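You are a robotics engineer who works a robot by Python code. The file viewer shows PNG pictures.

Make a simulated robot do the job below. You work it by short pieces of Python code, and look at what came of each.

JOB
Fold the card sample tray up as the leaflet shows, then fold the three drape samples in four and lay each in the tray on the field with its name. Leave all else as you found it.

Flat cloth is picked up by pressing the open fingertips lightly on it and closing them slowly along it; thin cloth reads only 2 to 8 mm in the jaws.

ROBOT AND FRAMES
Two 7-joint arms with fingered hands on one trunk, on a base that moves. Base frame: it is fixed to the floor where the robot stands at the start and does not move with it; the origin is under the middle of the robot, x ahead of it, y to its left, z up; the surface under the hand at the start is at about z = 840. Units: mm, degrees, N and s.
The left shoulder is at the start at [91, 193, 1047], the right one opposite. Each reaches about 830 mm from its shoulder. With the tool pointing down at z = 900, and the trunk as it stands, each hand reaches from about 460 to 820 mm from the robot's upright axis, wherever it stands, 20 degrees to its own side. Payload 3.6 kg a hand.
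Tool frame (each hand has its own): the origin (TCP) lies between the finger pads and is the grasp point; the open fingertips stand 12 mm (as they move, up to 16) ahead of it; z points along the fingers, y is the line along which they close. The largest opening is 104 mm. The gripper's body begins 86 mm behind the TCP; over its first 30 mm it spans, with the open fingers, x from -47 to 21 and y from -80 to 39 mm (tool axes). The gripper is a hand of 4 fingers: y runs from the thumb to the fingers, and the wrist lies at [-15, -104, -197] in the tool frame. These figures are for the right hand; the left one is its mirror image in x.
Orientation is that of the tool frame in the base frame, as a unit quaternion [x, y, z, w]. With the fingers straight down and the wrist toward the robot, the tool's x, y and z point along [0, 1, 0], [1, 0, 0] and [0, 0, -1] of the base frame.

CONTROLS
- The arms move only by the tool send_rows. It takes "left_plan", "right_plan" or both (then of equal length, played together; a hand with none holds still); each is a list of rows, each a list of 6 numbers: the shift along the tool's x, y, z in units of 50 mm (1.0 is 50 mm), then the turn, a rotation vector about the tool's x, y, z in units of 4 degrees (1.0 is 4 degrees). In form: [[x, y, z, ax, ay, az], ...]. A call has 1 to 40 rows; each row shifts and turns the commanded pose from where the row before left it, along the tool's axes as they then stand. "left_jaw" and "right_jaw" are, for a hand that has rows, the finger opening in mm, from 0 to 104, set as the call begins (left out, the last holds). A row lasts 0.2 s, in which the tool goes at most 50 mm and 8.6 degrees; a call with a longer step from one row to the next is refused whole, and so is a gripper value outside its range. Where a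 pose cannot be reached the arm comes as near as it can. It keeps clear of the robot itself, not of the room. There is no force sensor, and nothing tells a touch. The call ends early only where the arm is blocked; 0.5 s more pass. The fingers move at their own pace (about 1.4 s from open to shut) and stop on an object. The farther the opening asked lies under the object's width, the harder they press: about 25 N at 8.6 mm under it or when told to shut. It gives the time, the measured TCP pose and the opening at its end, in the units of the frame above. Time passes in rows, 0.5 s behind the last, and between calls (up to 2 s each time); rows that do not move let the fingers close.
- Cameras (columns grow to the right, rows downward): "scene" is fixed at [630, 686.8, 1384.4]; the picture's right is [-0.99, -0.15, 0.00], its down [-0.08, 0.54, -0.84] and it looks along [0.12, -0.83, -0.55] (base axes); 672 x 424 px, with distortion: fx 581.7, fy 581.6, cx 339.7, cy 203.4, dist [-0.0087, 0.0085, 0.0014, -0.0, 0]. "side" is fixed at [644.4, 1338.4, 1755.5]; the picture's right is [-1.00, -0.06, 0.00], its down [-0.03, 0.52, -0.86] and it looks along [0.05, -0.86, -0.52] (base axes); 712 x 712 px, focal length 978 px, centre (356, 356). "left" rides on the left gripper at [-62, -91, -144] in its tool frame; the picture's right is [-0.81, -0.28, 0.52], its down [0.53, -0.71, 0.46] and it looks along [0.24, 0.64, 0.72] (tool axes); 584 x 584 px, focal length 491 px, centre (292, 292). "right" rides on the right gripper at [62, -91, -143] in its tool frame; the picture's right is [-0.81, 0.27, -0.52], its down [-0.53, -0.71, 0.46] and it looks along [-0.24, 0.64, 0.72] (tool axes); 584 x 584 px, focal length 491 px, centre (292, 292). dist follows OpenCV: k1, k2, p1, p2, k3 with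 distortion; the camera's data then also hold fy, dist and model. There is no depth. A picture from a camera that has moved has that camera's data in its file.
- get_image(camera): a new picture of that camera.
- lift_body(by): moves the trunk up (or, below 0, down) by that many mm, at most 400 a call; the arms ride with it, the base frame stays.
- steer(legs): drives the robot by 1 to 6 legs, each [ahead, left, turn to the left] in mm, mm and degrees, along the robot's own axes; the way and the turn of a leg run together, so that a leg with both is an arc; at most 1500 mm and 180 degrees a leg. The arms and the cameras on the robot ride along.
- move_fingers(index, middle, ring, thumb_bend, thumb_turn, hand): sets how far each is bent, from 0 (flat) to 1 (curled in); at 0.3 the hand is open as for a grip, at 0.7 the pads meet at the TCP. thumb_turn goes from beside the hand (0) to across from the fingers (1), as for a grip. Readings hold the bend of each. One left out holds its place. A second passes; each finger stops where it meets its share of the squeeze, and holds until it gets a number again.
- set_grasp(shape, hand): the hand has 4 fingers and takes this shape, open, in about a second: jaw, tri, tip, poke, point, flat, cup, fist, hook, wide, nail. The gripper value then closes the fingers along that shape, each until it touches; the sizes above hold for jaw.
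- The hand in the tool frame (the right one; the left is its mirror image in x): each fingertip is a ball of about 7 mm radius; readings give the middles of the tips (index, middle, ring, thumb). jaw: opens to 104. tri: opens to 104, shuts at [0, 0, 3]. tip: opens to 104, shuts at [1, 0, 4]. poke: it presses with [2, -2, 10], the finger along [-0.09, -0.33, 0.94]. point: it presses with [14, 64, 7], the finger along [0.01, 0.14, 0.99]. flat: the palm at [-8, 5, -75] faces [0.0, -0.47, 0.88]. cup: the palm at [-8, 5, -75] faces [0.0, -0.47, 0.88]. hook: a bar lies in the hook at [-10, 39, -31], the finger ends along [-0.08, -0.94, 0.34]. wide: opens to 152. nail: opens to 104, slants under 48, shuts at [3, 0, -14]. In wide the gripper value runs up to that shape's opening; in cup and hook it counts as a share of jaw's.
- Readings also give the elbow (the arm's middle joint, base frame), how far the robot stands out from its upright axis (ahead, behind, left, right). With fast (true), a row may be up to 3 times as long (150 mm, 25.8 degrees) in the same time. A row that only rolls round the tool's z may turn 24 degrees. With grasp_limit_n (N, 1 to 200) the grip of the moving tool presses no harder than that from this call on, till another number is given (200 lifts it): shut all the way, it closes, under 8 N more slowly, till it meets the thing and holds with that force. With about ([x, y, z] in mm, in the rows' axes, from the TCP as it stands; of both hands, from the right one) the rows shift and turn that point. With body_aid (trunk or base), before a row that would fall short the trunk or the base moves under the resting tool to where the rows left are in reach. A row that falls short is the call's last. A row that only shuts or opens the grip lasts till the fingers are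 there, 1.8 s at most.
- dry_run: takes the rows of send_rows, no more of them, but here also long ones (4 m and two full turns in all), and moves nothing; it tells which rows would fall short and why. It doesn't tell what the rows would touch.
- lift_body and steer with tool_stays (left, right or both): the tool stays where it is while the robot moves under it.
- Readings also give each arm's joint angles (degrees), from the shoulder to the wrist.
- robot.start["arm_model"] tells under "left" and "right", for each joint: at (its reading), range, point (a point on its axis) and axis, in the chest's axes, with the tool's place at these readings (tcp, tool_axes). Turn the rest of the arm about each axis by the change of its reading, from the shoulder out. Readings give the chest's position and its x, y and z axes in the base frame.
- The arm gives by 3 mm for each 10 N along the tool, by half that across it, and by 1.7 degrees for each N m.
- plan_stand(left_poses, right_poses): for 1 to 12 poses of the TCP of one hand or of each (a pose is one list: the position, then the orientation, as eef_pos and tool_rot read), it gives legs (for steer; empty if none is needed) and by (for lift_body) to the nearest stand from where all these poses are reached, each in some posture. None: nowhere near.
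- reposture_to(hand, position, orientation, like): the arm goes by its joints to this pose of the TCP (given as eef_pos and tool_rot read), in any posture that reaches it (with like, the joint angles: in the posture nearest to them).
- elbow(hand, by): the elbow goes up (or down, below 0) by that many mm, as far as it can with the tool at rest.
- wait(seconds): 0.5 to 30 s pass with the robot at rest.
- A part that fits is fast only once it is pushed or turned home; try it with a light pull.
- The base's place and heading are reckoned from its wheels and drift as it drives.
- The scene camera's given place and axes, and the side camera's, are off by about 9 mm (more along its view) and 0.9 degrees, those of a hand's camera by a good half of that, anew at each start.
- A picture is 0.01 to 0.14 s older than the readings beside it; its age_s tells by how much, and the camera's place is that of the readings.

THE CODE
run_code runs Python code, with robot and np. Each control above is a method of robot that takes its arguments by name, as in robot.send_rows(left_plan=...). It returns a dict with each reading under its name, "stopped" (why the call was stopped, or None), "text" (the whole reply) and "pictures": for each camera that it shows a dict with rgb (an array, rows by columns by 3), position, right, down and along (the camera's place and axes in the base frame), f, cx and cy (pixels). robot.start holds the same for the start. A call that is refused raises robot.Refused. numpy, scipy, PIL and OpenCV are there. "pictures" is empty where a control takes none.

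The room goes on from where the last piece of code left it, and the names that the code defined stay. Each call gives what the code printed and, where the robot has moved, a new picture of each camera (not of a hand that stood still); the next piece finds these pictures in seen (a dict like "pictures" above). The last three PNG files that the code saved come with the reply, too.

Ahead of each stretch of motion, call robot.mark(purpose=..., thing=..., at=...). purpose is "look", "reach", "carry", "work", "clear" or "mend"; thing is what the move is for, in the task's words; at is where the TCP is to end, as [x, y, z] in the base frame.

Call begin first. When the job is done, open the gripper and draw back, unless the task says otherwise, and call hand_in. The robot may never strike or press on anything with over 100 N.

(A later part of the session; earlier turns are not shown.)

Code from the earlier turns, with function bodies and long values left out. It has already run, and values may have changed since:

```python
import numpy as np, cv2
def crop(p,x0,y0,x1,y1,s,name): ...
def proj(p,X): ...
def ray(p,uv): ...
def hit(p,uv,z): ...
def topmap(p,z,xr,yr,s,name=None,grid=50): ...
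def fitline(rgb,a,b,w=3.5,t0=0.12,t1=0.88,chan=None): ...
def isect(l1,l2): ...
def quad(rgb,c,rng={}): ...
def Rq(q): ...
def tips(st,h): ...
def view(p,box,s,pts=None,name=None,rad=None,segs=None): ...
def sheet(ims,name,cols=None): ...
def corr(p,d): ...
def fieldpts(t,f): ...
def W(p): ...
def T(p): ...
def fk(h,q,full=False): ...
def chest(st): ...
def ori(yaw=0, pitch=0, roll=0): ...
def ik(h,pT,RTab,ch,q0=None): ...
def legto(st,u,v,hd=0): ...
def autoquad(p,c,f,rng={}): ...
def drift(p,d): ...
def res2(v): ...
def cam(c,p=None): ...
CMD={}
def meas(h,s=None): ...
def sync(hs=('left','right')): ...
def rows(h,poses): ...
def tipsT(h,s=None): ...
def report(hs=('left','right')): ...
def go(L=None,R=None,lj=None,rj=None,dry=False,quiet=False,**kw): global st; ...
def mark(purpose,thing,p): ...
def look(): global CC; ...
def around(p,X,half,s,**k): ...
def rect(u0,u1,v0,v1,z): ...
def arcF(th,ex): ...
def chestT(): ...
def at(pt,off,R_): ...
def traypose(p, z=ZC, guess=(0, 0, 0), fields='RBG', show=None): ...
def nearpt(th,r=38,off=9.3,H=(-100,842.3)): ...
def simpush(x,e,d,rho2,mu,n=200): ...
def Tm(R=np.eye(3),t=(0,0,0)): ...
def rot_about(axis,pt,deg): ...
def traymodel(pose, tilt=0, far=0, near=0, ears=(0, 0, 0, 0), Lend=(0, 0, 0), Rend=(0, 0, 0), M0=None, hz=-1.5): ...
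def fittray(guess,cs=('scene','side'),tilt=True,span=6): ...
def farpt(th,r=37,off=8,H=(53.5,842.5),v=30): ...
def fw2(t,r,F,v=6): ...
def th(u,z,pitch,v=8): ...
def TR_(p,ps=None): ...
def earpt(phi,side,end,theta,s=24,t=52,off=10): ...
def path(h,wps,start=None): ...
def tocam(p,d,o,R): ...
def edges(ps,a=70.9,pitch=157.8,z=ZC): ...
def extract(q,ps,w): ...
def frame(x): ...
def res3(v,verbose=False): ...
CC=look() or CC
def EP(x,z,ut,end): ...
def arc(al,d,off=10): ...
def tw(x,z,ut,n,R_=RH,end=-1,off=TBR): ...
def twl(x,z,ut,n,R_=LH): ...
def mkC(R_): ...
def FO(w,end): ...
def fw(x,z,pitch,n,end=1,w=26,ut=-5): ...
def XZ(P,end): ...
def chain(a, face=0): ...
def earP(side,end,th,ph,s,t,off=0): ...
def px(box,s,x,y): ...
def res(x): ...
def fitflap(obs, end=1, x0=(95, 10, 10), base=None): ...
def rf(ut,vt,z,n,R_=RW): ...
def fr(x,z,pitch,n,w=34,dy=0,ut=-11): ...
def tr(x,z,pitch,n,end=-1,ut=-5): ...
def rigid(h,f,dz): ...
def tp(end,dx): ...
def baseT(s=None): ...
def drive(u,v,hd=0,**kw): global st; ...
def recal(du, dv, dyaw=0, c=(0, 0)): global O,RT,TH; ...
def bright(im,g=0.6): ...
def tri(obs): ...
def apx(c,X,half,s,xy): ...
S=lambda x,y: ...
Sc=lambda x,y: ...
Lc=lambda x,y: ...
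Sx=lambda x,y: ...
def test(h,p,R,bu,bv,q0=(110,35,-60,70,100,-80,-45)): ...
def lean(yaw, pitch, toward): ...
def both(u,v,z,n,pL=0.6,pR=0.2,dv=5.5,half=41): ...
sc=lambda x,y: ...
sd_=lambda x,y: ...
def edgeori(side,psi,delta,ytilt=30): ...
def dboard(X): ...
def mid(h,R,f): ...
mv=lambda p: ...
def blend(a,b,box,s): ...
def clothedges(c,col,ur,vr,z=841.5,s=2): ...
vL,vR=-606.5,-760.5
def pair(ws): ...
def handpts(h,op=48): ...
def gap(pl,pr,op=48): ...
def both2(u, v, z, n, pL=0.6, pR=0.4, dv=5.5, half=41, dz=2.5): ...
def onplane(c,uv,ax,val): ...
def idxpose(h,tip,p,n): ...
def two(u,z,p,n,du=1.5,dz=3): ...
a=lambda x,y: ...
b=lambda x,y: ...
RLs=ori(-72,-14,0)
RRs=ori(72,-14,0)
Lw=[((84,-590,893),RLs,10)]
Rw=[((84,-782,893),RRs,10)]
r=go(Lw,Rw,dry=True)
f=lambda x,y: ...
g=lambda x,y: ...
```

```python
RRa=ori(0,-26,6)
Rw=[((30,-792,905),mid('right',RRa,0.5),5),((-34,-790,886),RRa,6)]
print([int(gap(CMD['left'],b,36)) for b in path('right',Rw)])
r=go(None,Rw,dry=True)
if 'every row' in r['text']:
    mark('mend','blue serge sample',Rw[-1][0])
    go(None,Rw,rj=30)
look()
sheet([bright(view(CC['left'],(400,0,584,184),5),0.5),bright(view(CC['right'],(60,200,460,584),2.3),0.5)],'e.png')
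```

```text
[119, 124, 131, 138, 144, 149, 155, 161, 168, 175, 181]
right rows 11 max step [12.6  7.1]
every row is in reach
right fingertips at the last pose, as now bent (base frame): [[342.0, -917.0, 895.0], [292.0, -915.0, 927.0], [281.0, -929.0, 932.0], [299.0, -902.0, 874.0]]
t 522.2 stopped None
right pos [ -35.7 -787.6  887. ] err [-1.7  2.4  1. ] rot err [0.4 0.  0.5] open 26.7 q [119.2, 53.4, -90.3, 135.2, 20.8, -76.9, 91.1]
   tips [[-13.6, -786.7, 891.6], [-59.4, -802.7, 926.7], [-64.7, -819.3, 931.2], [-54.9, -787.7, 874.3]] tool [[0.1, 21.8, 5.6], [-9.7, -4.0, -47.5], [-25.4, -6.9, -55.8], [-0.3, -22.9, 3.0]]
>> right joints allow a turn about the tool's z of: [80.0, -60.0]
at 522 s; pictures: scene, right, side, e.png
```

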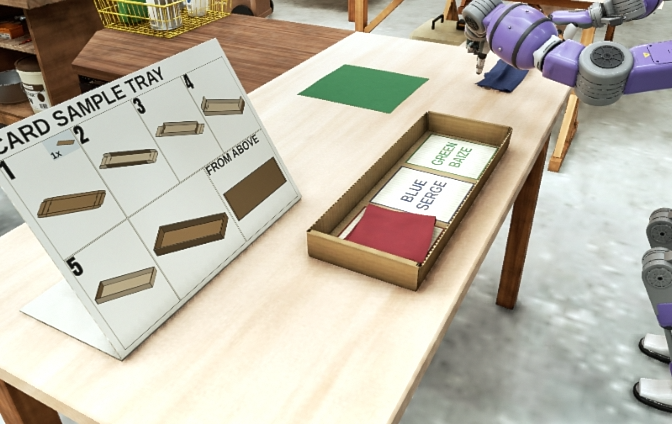

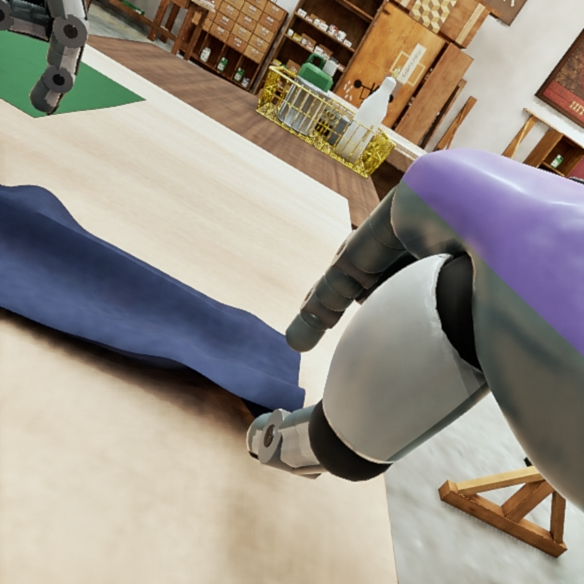

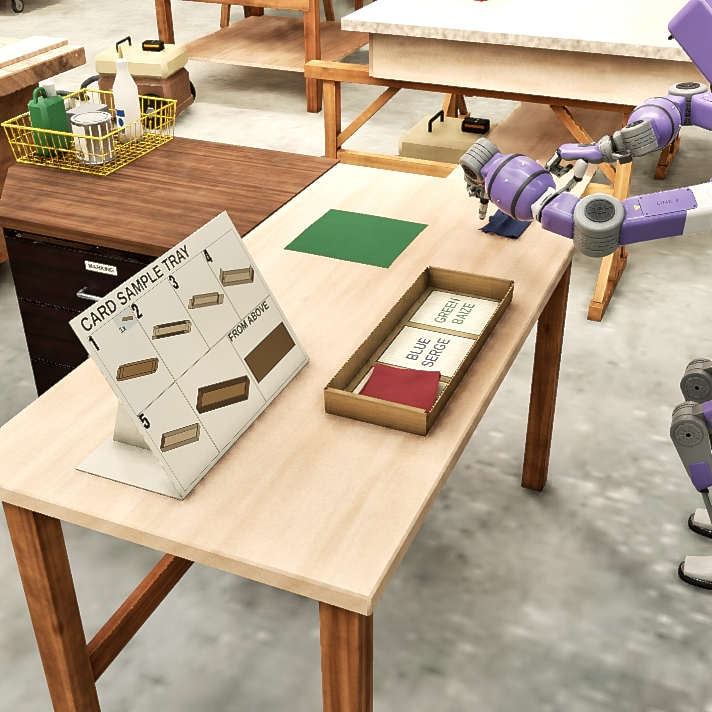

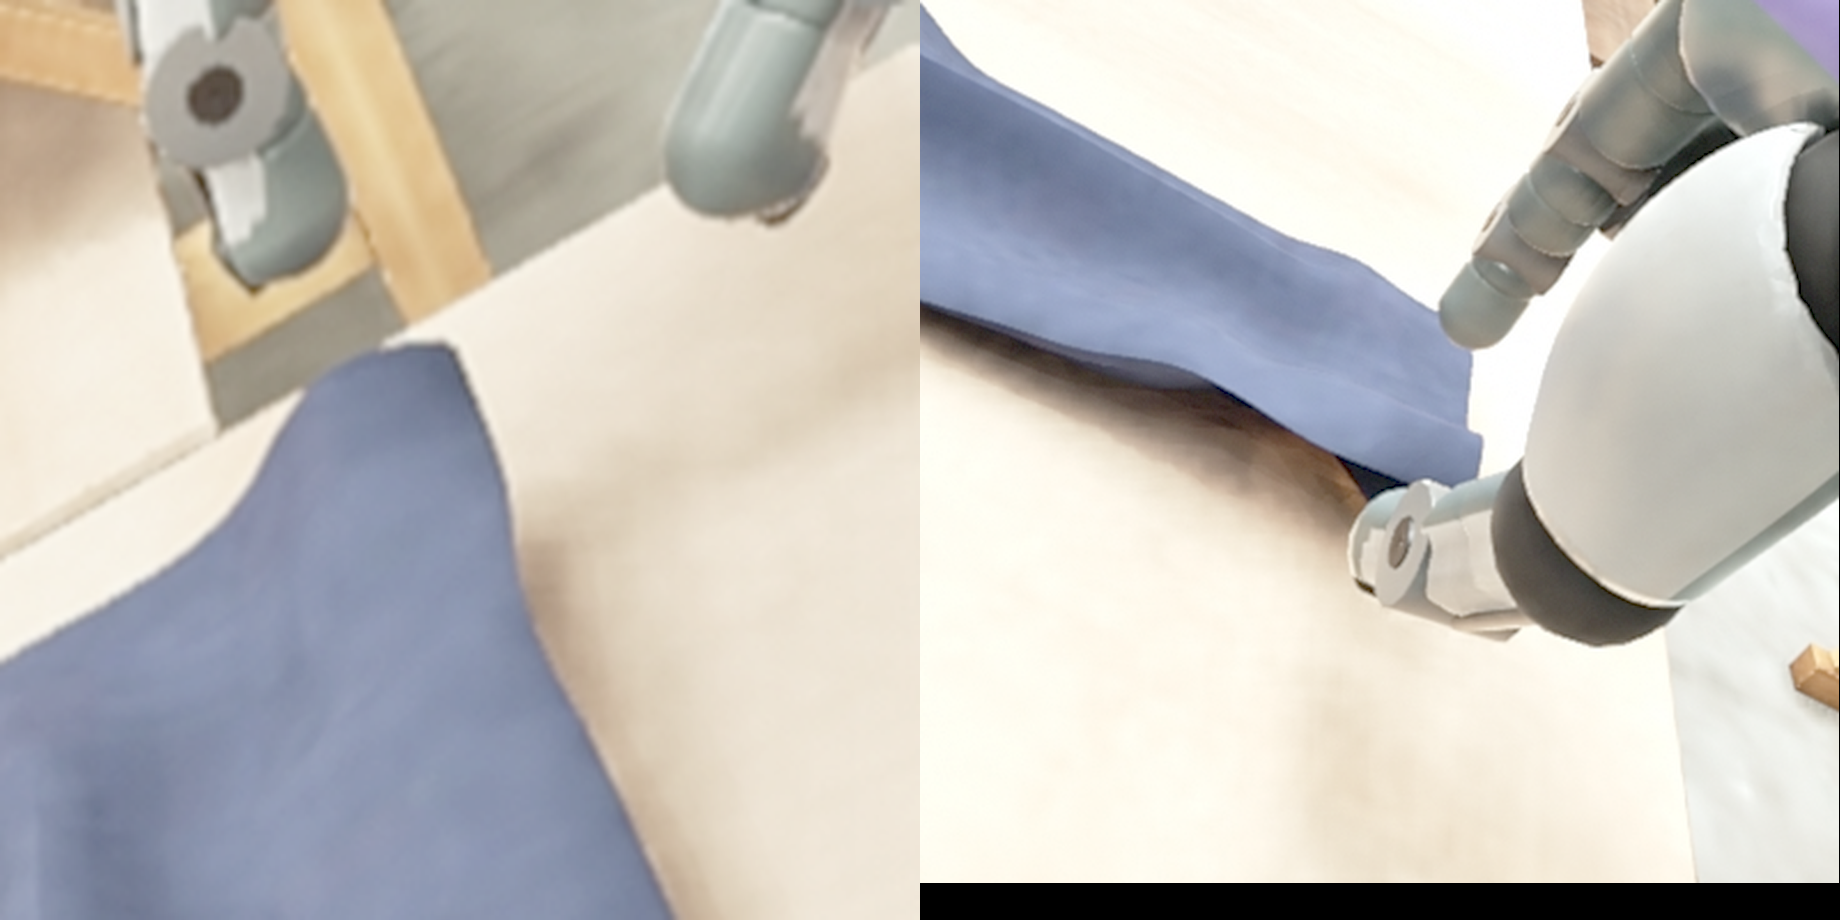

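```python
from scipy.interpolate import interp1d
def contour(c,thr=12):
    I=CC[c]['rgb'].astype(int); m=((I[...,2]-I[...,0])>thr)&(I[...,1]<150)&(I[...,0]<I[...,1]+3)
    m=cv2.morphologyEx(m.astype(np.uint8),cv2.MORPH_OPEN,np.ones((3,3)))
    cs_,_=cv2.findContours(m,cv2.RETR_EXTERNAL,cv2.CHAIN_APPROX_NONE); return max(cs_,key=cv2.contourArea)[:,0].astype(float)
cl=contour('left'); cl=cl[(cl[:,0]>485)&(cl[:,1]<400)]
g=lambda x,y:((x-920)/2.3+60-.5,y/2.3+200-.5)
for pt in((925,303),(1040,345),(1130,358),(1190,372),(1260,410),(1335,455),(1400,480)):
    best=min((tri([('left',q),('right',g(*pt))]) for q in cl),key=lambda t:t[1][1]+t[1][0]); print(pt,best)
print(tri([('left',(474,70)),('right',g(1482,437))]))
print('table contact of wall',onplane('right',g(1368,500),2,841))
```

```text
(925, 303) (array([ -18.6, -702.2,  845.2]), [0.1, 0.1])
(1040, 345) (array([ -18.4, -722.9,  847.8]), [0.1, 0.2])
(1130, 358) (array([ -17.6, -737.9,  853.6]), [0.1, 0.1])
(1190, 372) (array([ -17.1, -748.4,  856.4]), [0.1, 0.2])
(1260, 410) (array([ -18.2, -762.6,  856.7]), [0.0, 0.0])
(1335, 455) (array([ -19.8, -778.3,  856.4]), [0.1, 0.2])
(1400, 480) (array([ -20.1, -790.9,  858.3]), [0.2, 0.3])
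(array([ -12.5, -800.8,  867.8]), [2.6, 3.5])
table contact of wall [  -7.5 -791.4  841. ]
at 522 s; pictures: none, as the robot has not moved
```

```python
RRa=ori(0,-40,4)
biasR=np.array([-1.7,2.4,1.2])
tc=lambda pin,R:np.array(pin,float)-R@np.array([0,-1.5,3.5])-biasR
Rw=[(tc((-24,-768,868),RRa),RRa,4),(tc((-18,-768,859.5),RRa),RRa,2),(tc((-9,-768,859.5),RRa),RRa,3)]
r=go(None,Rw,dry=True)
if 'every row' in r['text']:
    mark('mend','blue serge sample',Rw[-1][0])
    go(None,Rw,rj=17)
look()
sheet([bright(view(CC['left'],(400,0,584,184),5),0.5),bright(view(CC['right'],(60,200,460,584),2.3),0.5)],'e.png')
```

```text
right rows 9 max step [8.  3.5]
every row is in reach
right fingertips at the last pose, as now bent (base frame): [[369.0, -906.0, 874.0], [314.0, -900.0, 897.0], [303.0, -913.0, 901.0], [335.0, -894.0, 847.0]]
t 524.3 stopped None
right pos [  -9.3 -767.9  863.5] err [-0.9  2.8  1.6] rot err [0.1 0.2 0.3] open 15.8 q [111.0, 46.8, -96.3, 130.7, -6.3, -80.8, 97.5]
   tips [[5.1, -766.2, 871.1], [-41.9, -780.2, 895.9], [-48.9, -797.1, 899.9], [-19.2, -767.9, 850.7]] tool [[1.4, 15.9, 3.5], [-8.9, -4.3, -46.5], [-25.2, -7.2, -55.3], [-0.2, -15.8, 3.5]]
>> right joints allow a turn about the tool's z of: [40.0, -90.0]
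at 524 s; pictures: scene, right, side, e.png
```

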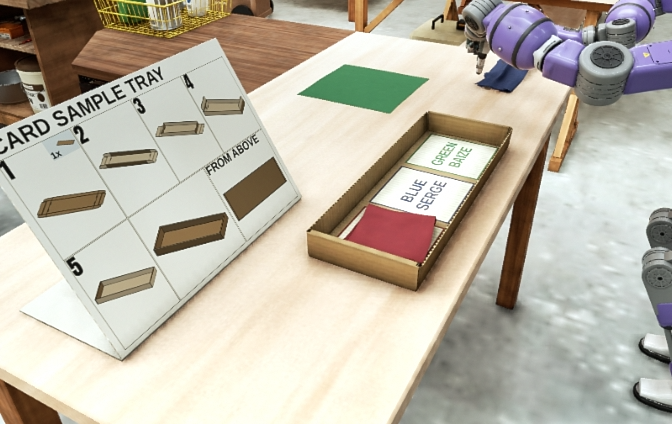

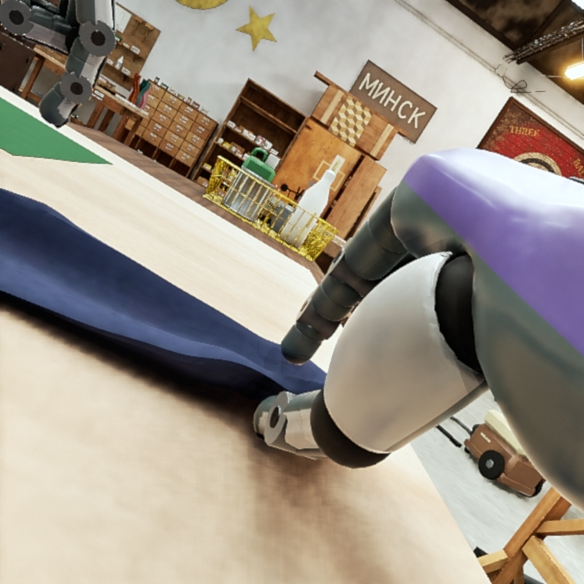

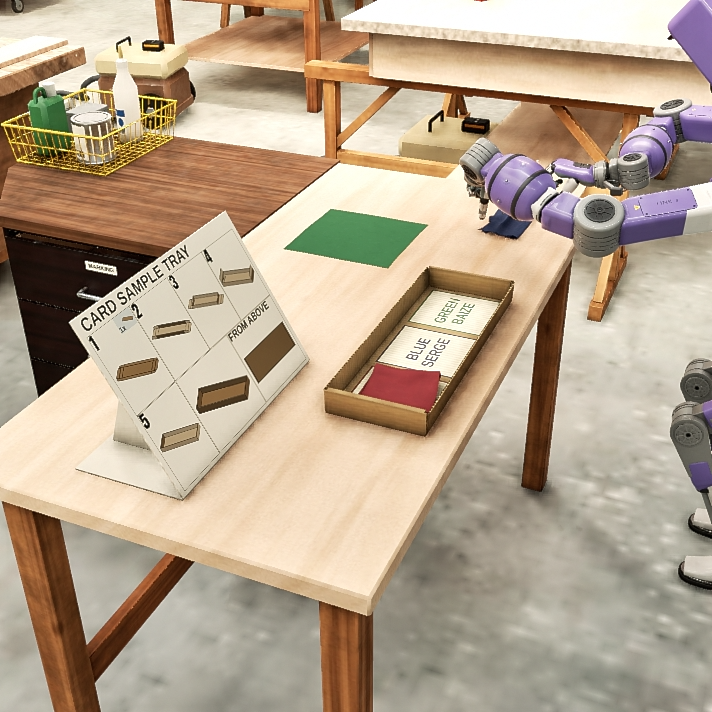

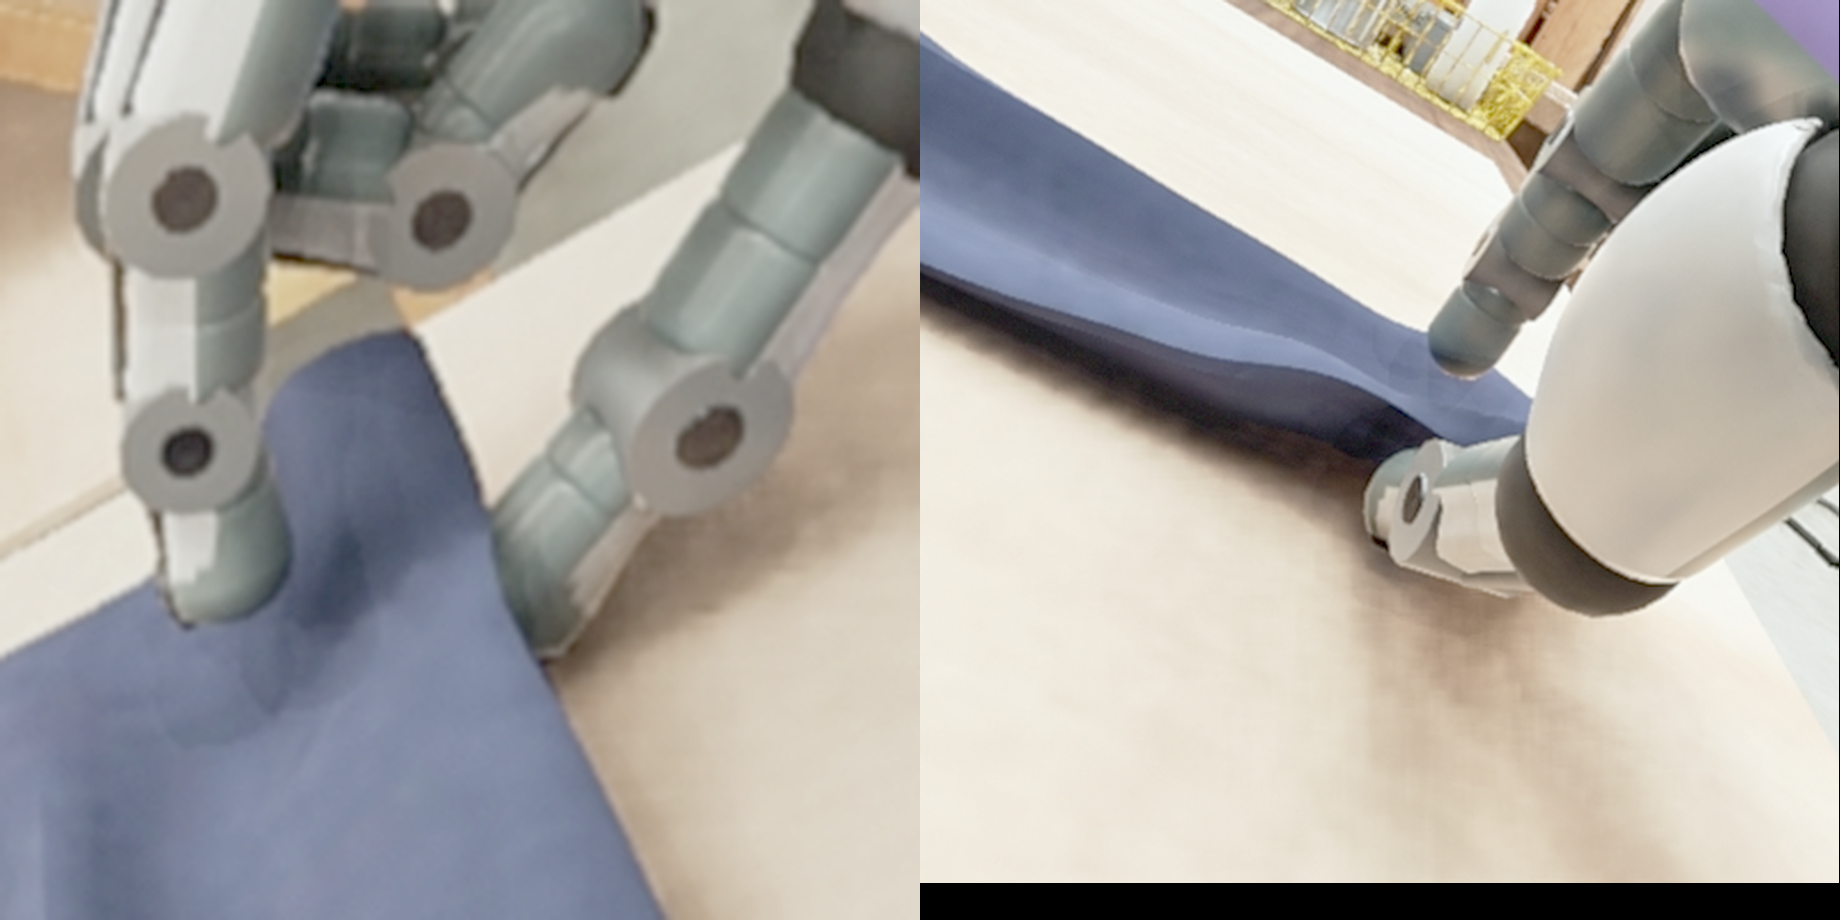

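```python
go(None,[(None,None,7)],rj=0,grasp_limit_n=4)
look()
i1=[bright(view(CC['left'],(400,0,584,184),3),0.5),bright(view(CC['right'],(60,200,460,584),1.4),0.5)]
p0=CMD['right'][0]
RRb=ori(0,-15,4)
go(None,[(p0+[0,0,12],None,2),(p0+[0,0,62],RRb,6)])
look()
sheet(i1+[bright(view(CC['right'],(0,100,484,584),1.2),0.5)],'g.png')
sheet([bright(view(CC['left'],(250,0,584,584),1.6),0.5),bright(view(CC['scene'],(450,10,570,120),7.5))],'e.png')
```

```text
t 526.3 stopped None
right pos [  -9.3 -768.1  863.6] err [-1.   2.6  1.7] rot err [0.1 0.2 0.3] open 0.0 q [111.0, 46.8, -96.3, 130.7, -6.3, -80.9, 97.5]
   tips [[-1.2, -767.2, 863.4], [-45.9, -779.6, 902.2], [-52.9, -797.1, 905.3], [-13.4, -768.8, 855.3]] tool [[0.5, 6.1, 5.4], [-7.5, -3.4, -53.8], [-24.5, -6.9, -61.9], [-1.0, -8.4, 3.7]]
>> right joints allow a turn about the tool's z of: [40.0, -90.0]
t 530.4 stopped None
right pos [  -9.3 -768.8  924.4] err [-0.9  1.8  0.5] rot err [ 0.2 -0.2  0.4] open 0.0 q [127.6, 45.0, -84.2, 122.7, 44.8, -80.4, 80.6]
   tips [[-2.0, -767.9, 920.8], [-26.3, -781.1, 975.5], [-31.5, -797.9, 980.4], [-16.4, -769.6, 918.6]] tool [[0.5, 6.1, 5.4], [-8.2, -3.1, -54.5], [-24.5, -6.9, -61.9], [-1.0, -8.4, 3.7]]
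>> right joints allow a turn about the tool's z of: [100.0, -230.0]
at 534 s; pictures: scene, right, side, g.png, e.png
```

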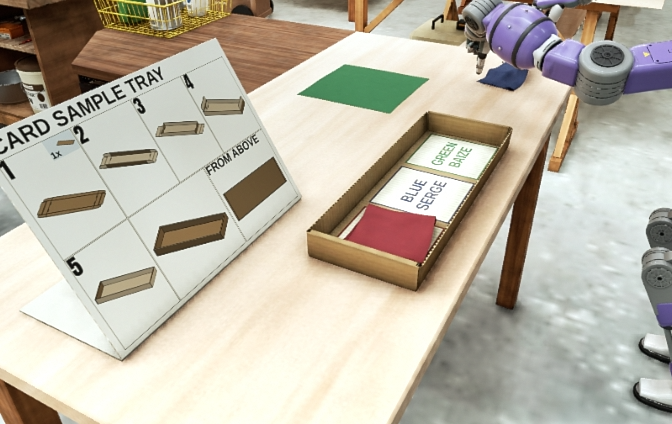

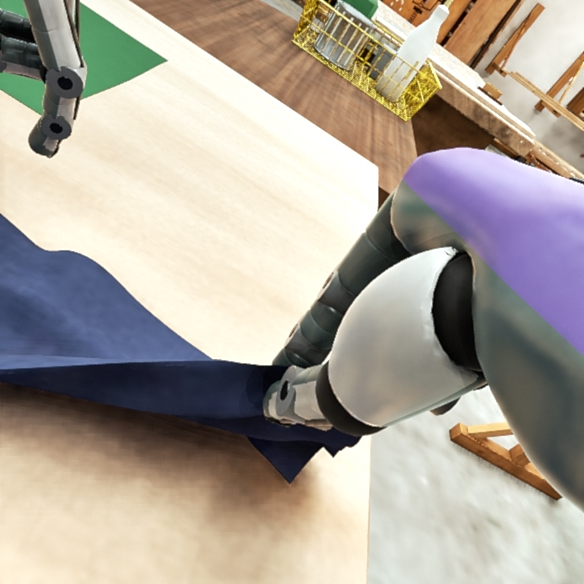

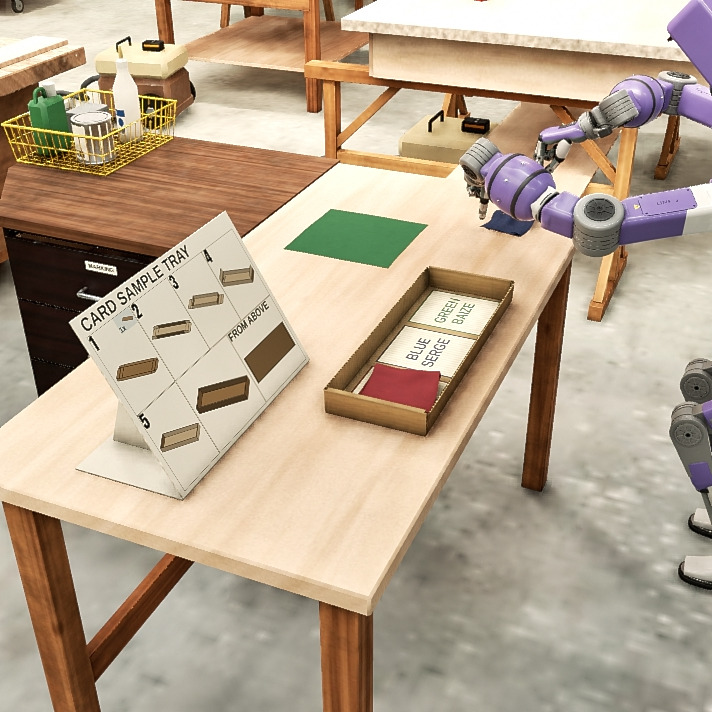

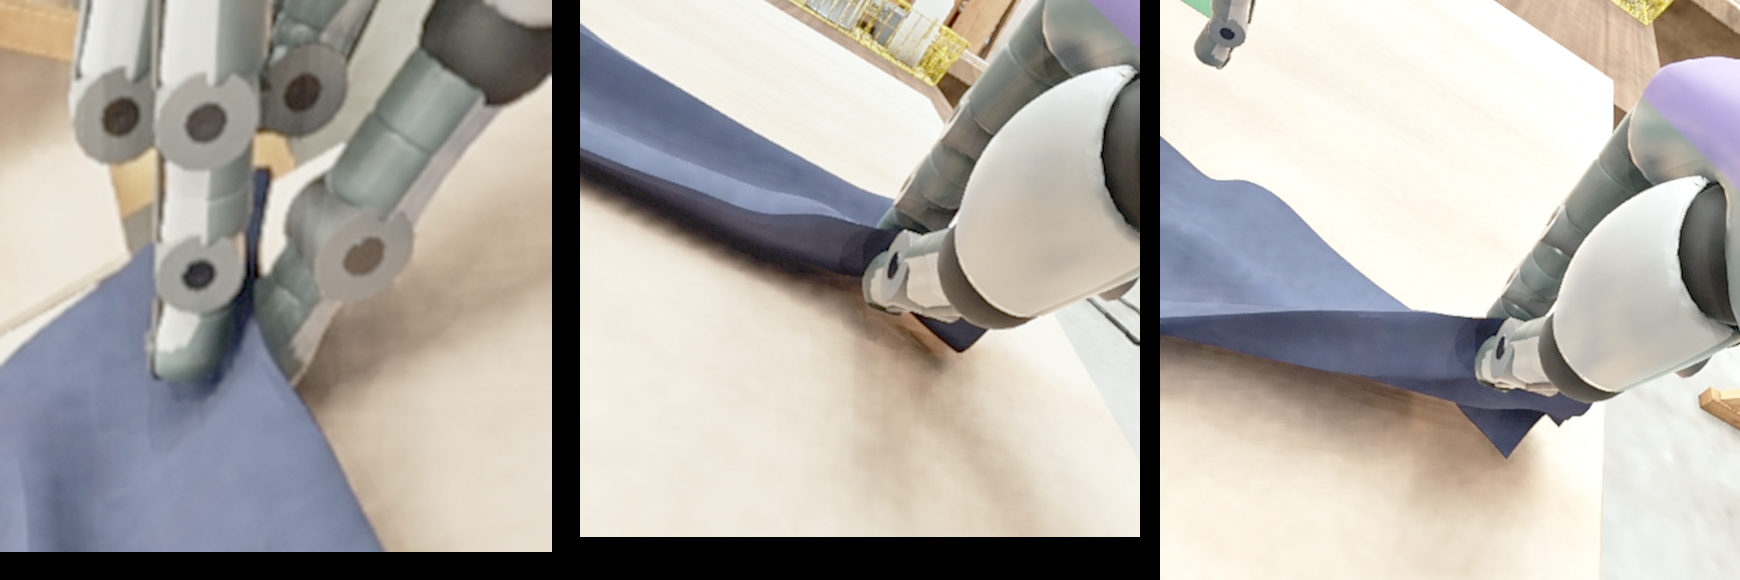

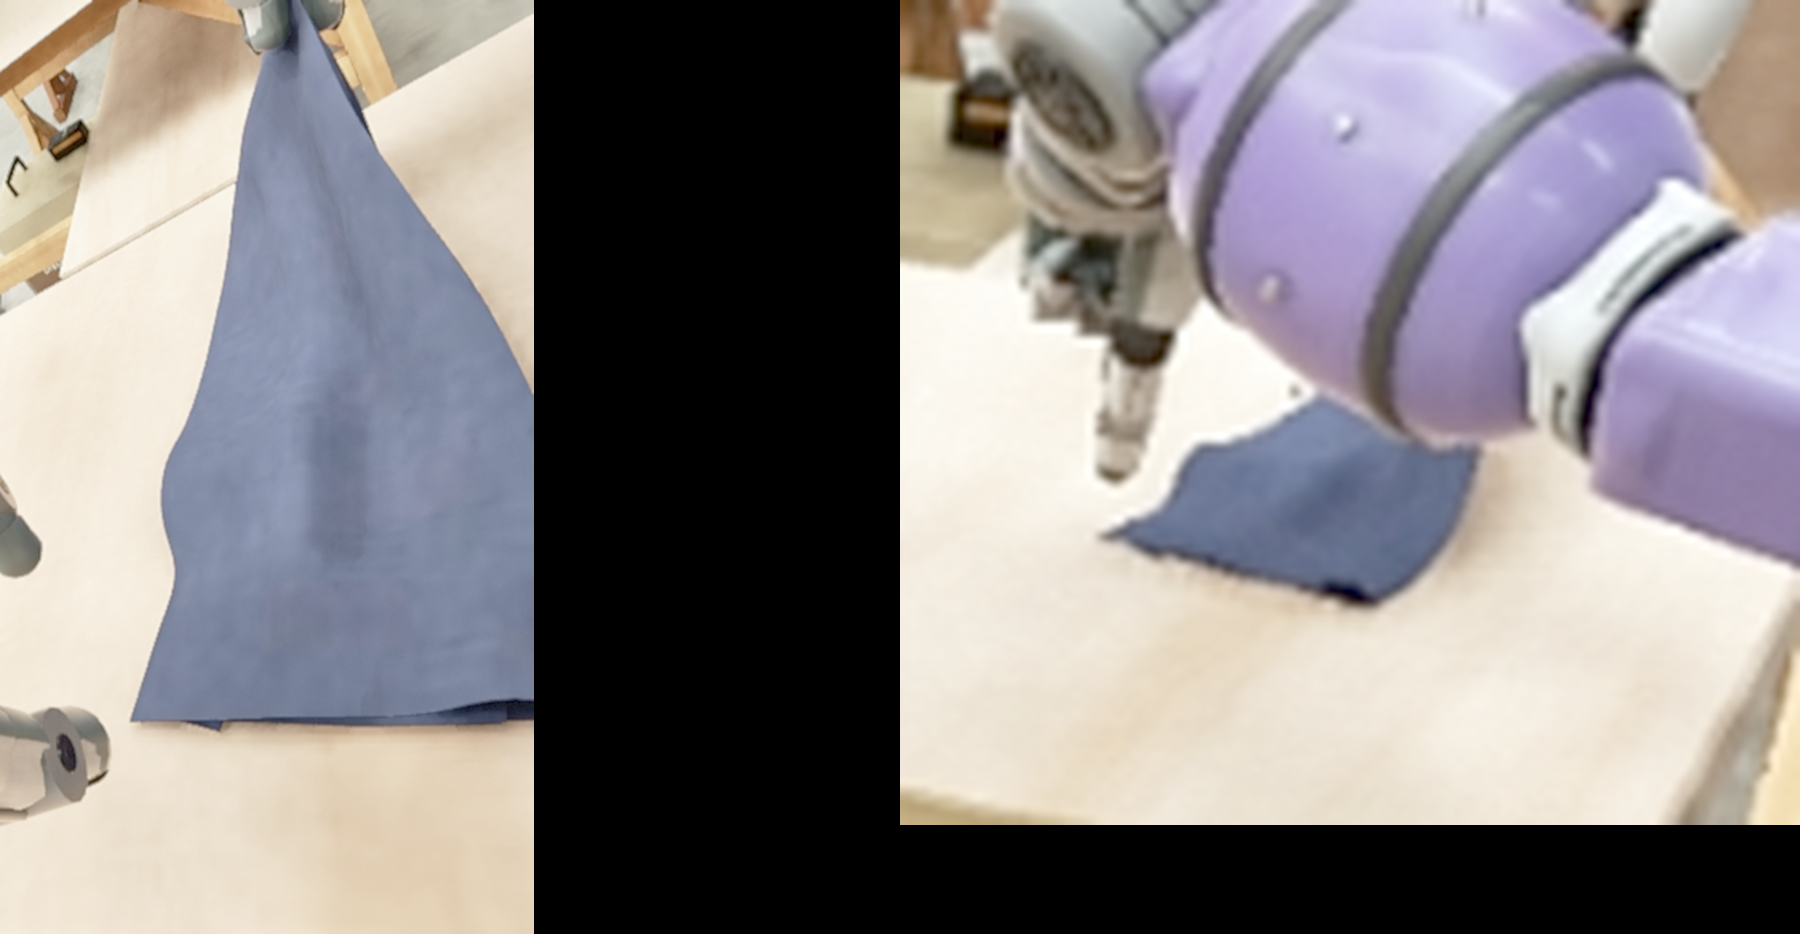

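```python
RLa=ori(0,-30,-6)
Lw=[((30,-570,915),mid('left',RLa,0.5),5),((-45,-590,895),RLa,6)]
Rw=[((0,-768,985),ori(0,-8,6),8)]
pl=path('left',Lw); pr=path('right',Rw); pr+=[pr[-1]]*3
print([int(gap(a,b,30)) for a,b in zip(pl,pr)])
r=go(Lw,Rw,dry=True)
if 'every row' in r['text']:
    mark('mend','blue serge sample',Lw[-1][0])
    go(Lw,Rw,lj=24)
look()
sheet([bright(view(CC[c],(0,0,584,584),1.6),0.45) for c in('left','right')],'e.png')
sheet([bright(view(CC['scene'],(450,0,570,110),7.5)),bright(view(CC['side'],(455,140,575,250),7.5))],'g.png')
```

```text
[154, 157, 161, 164, 162, 157, 154, 154, 150, 148, 146]
left rows 11 max step [15.4  7.2]
right rows 11 max step [9.2 0.9]
every row is in reach
left fingertips at the last pose, as now bent (base frame): [[396.0, -730.0, 901.0], [354.0, -698.0, 930.0], [355.0, -681.0, 933.0], [355.0, -714.0, 876.0]]
right fingertips at the last pose, as now bent (base frame): [[365.0, -901.0, 983.0], [344.0, -910.0, 1040.0], [335.0, -925.0, 1044.0], [351.0, -898.0, 981.0]]
t 539.9 stopped None
left pos [ -49.8 -593.6  892.7] err [-4.8 -3.6 -2.3] rot err [-0.1 -0.4 -0.3] open 25.9 q [91.3, 45.7, -62.5, 139.0, 9.9, -87.6, 75.0]
   tips [[-31.7, -595.5, 898.5], [-76.7, -580.8, 930.2], [-81.6, -563.0, 934.2], [-65.5, -594.0, 880.8]] tool [[-1.4, 18.5, 4.3], [7.7, -4.3, -47.1], [24.7, -6.6, -54.9], [-0.3, -19.6, 2.4]]
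right pos [-3.000e-01 -7.670e+02  9.862e+02] err [-0.3  1.   1.2] rot err [0.3 0.2 0.5] open 0.0 q [134.6, 41.8, -78.4, 111.7, 62.7, -82.7, 71.2]
   tips [[5.1, -765.8, 982.9], [-10.5, -781.2, 1038.6], [-14.9, -798.3, 1043.6], [-8.1, -769.1, 980.7]] tool [[0.7, 4.9, 4.1], [-8.2, -3.1, -54.5], [-24.5, -6.9, -61.9], [-2.5, -8.5, 4.1]]
>> left joints allow a turn about the tool's z of: [270.0, -30.0]
>> right joints allow a turn about the tool's z of: [140.0, -160.0]
at 541 s; pictures: scene, right, left, side, e.png, g.png
```

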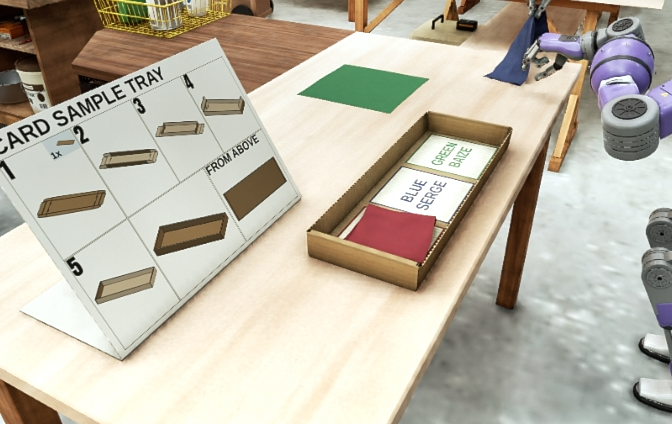

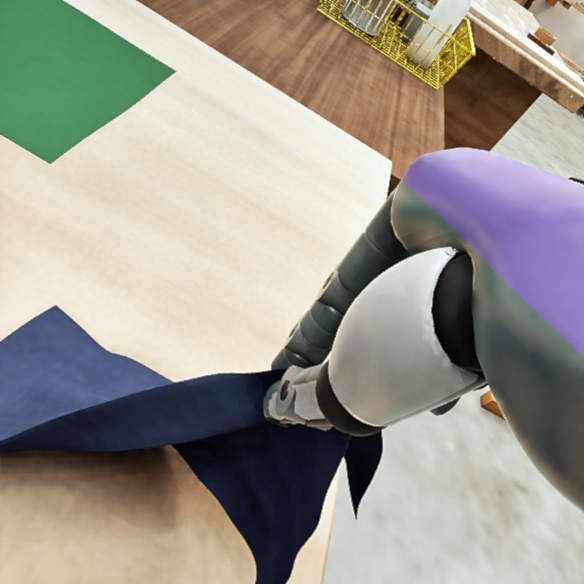

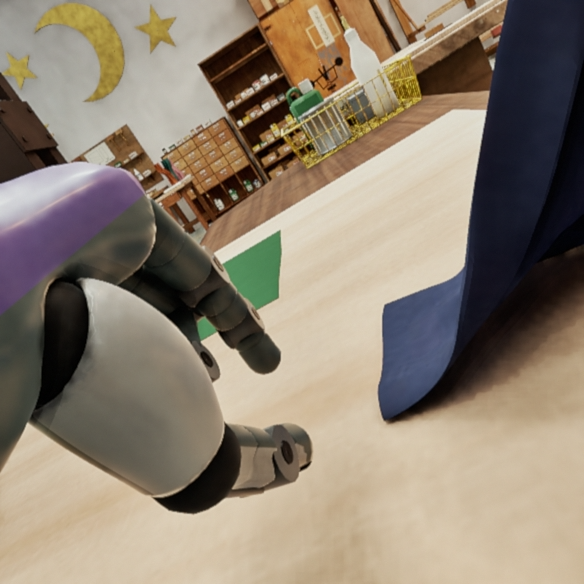

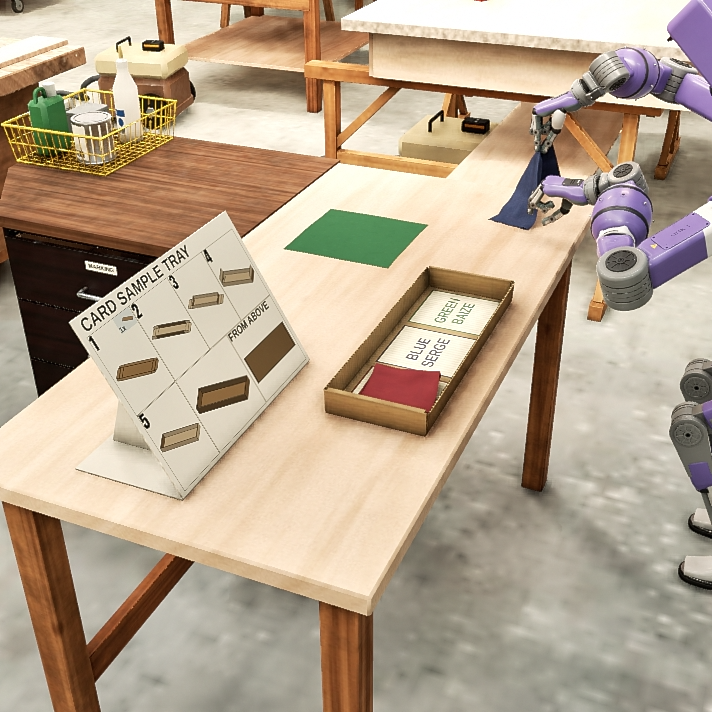

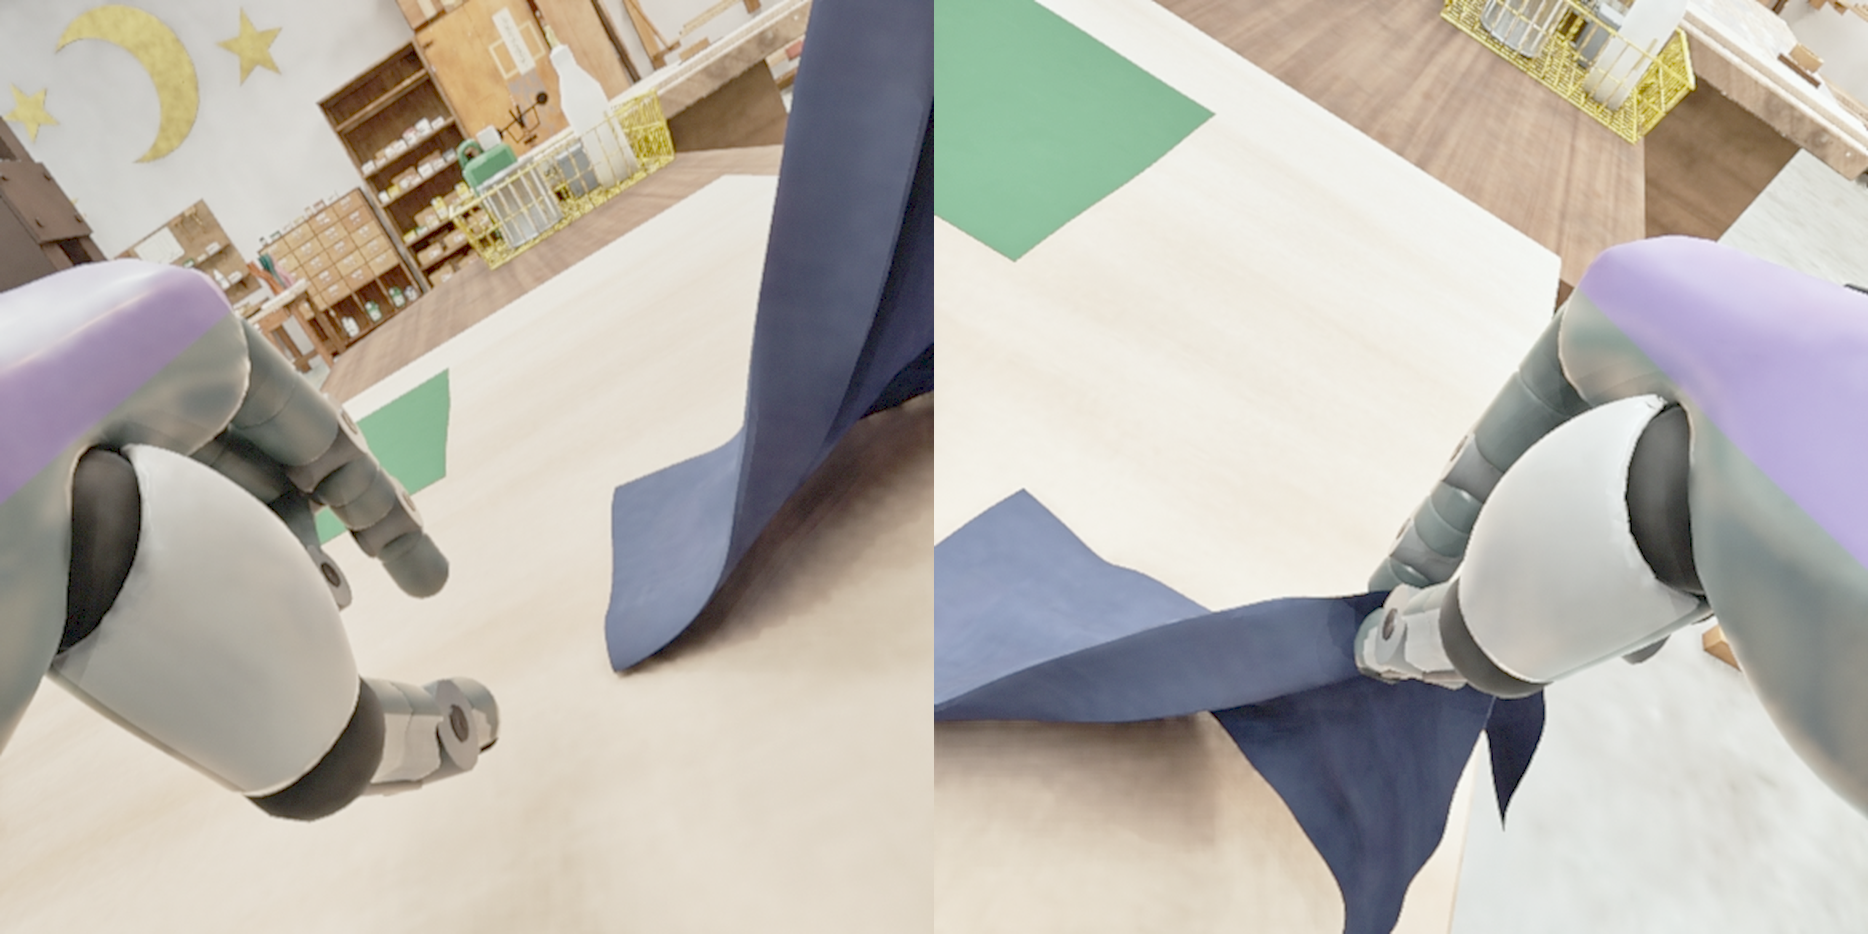

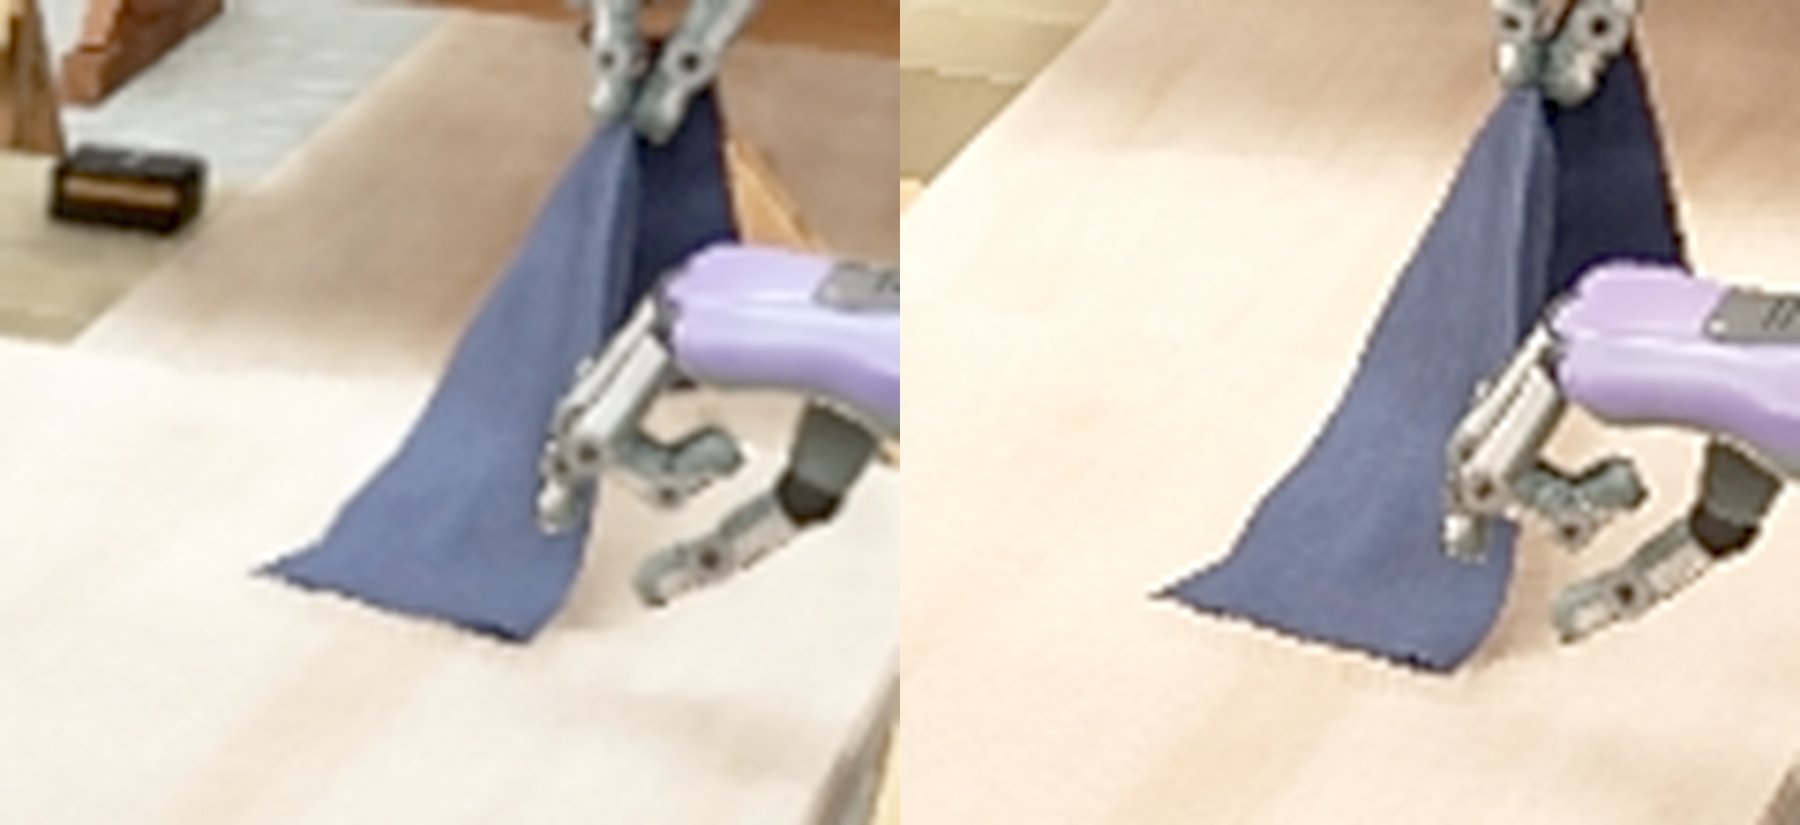

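```python
pin=tipsT('right')[[0,3]].mean(0); print(pin,CC['right']['position'],CC['left']['position'])
def onsphere(c,uv,ctr,r):
    p=CC[c]; d=ray(p,np.array(uv,float)); d/=np.linalg.norm(d); o=p['position']-ctr; b=o@d; t=-b+np.sqrt(b*b-o@o+r*r); return (p['position']+t*d).round()
for r_ in(85,100,115,130): print(r_,onsphere('right',(356,518),pin,r_),onsphere('right',(272,584),pin,r_))
print('far-left corner',onplane('right',(56,306),2,842),'near-left',onplane('left',(387,420),2,842))
print('lower far edge meets hem',tri([('right',(174,445)),('left',(538,262))]))
sheet([bright(view(CC['scene'],(490,0,570,110),8),0.45),bright(view(CC['side'],(495,135,575,245),8),0.45)],'g.png')
```

```text
[  -1.48129827 -767.45844272  981.82006621] [-115.70971546 -721.38001116 1123.80544923] [-198.03963654 -647.3705561   969.21165778]
85 [  -9. -831.  926.] [ -46. -802.  918.]
100 [  -1. -839.  912.] [ -40. -809.  899.]
115 [   6. -847.  899.] [ -34. -816.  883.]
130 [  13. -854.  886.] [ -29. -822.  867.]
far-left corner [  78.3 -643.3  842. ] near-left [ -27.  -622.9  842. ]
lower far edge meets hem (array([  37.4, -737.4,  834.5]), [23.0, 31.5])
at 541 s; pictures: g.png
```

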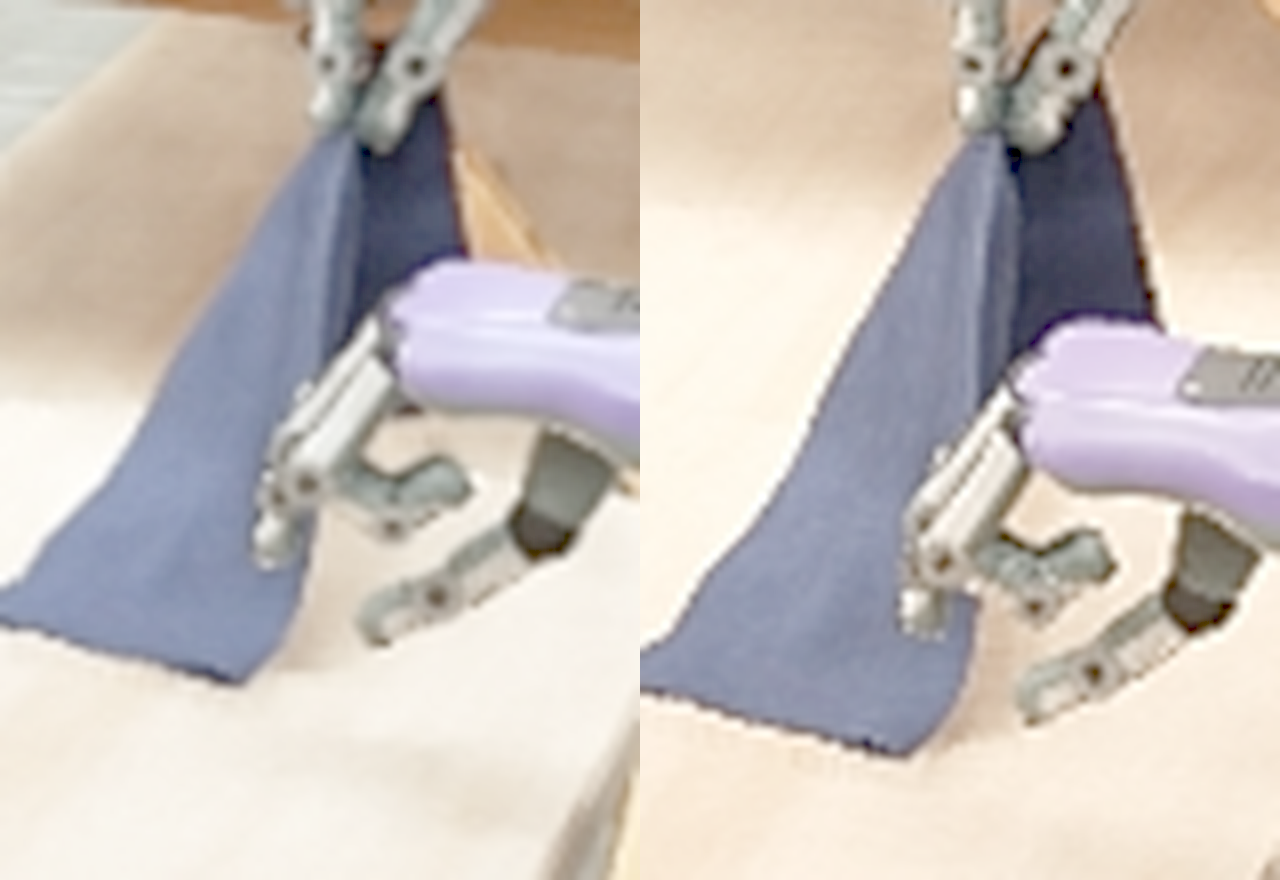

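```python
RLa=ori(-25,-42,-6)
Lw=[((-30,-520,935),RLa,8)]
Rw=[((10,-745,1120),ori(0,-25,6),8)]
print([int(gap(a,b,30)) for a,b in zip(path('left',Lw),path('right',Rw))])
r=go(Lw,Rw,dry=True)
if 'every row' in r['text']:
    mark('mend','blue serge sample',Rw[-1][0])
    go(Lw,Rw)
look()
sheet([bright(view(CC[c],(0,0,584,584),1.6),0.45) for c in('left','right')],'e.png')
sheet([bright(view(CC['scene'],(470,0,600,100),7),0.5),bright(view(CC['side'],(470,70,600,230),7),0.5)],'g.png')
```

```text
[157, 170, 182, 193, 205, 216, 227, 235]
left rows 8 max step [12.2  3.5]
right rows 8 max step [20.4  2.1]
every row is in reach
left fingertips at the last pose, as now bent (base frame): [[423.0, -673.0, 942.0], [398.0, -627.0, 963.0], [406.0, -610.0, 965.0], [404.0, -652.0, 916.0]]
right fingertips at the last pose, as now bent (base frame): [[382.0, -883.0, 1120.0], [347.0, -887.0, 1169.0], [337.0, -902.0, 1173.0], [370.0, -882.0, 1115.0]]
t 543.4 stopped None
left pos [ -32.8 -523.4  933.1] err [-2.8 -3.4 -1.9] rot err [-0.  -0.8 -0.4] open 25.9 q [86.5, 76.0, -56.2, 131.3, 21.0, -25.5, 65.3]
   tips [[-18.8, -532.1, 942.6], [-58.6, -497.4, 964.1], [-56.2, -479.0, 967.0], [-44.6, -518.3, 918.1]] tool [[-1.4, 18.5, 4.3], [7.7, -4.3, -47.1], [24.7, -6.6, -54.9], [-0.3, -19.6, 2.4]]
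right pos [   9.  -743.9 1123.3] err [-1.   1.1  3.3] rot err [ 0.2 -0.   0.7] open 0.0 q [145.9, 36.9, -74.4, 109.2, 57.7, -85.1, 71.1]
   tips [[15.1, -742.7, 1121.7], [-16.2, -758.3, 1170.3], [-21.8, -775.3, 1173.8], [3.1, -746.0, 1115.8]] tool [[0.7, 4.9, 4.1], [-8.2, -3.1, -54.5], [-24.5, -6.9, -61.9], [-2.5, -8.5, 4.1]]
>> left joints allow a turn about the tool's z of: [10.0, -120.0]
>> right joints allow a turn about the tool's z of: [130.0, -150.0]
at 545 s; pictures: scene, right, left, side, e.png, g.png
```

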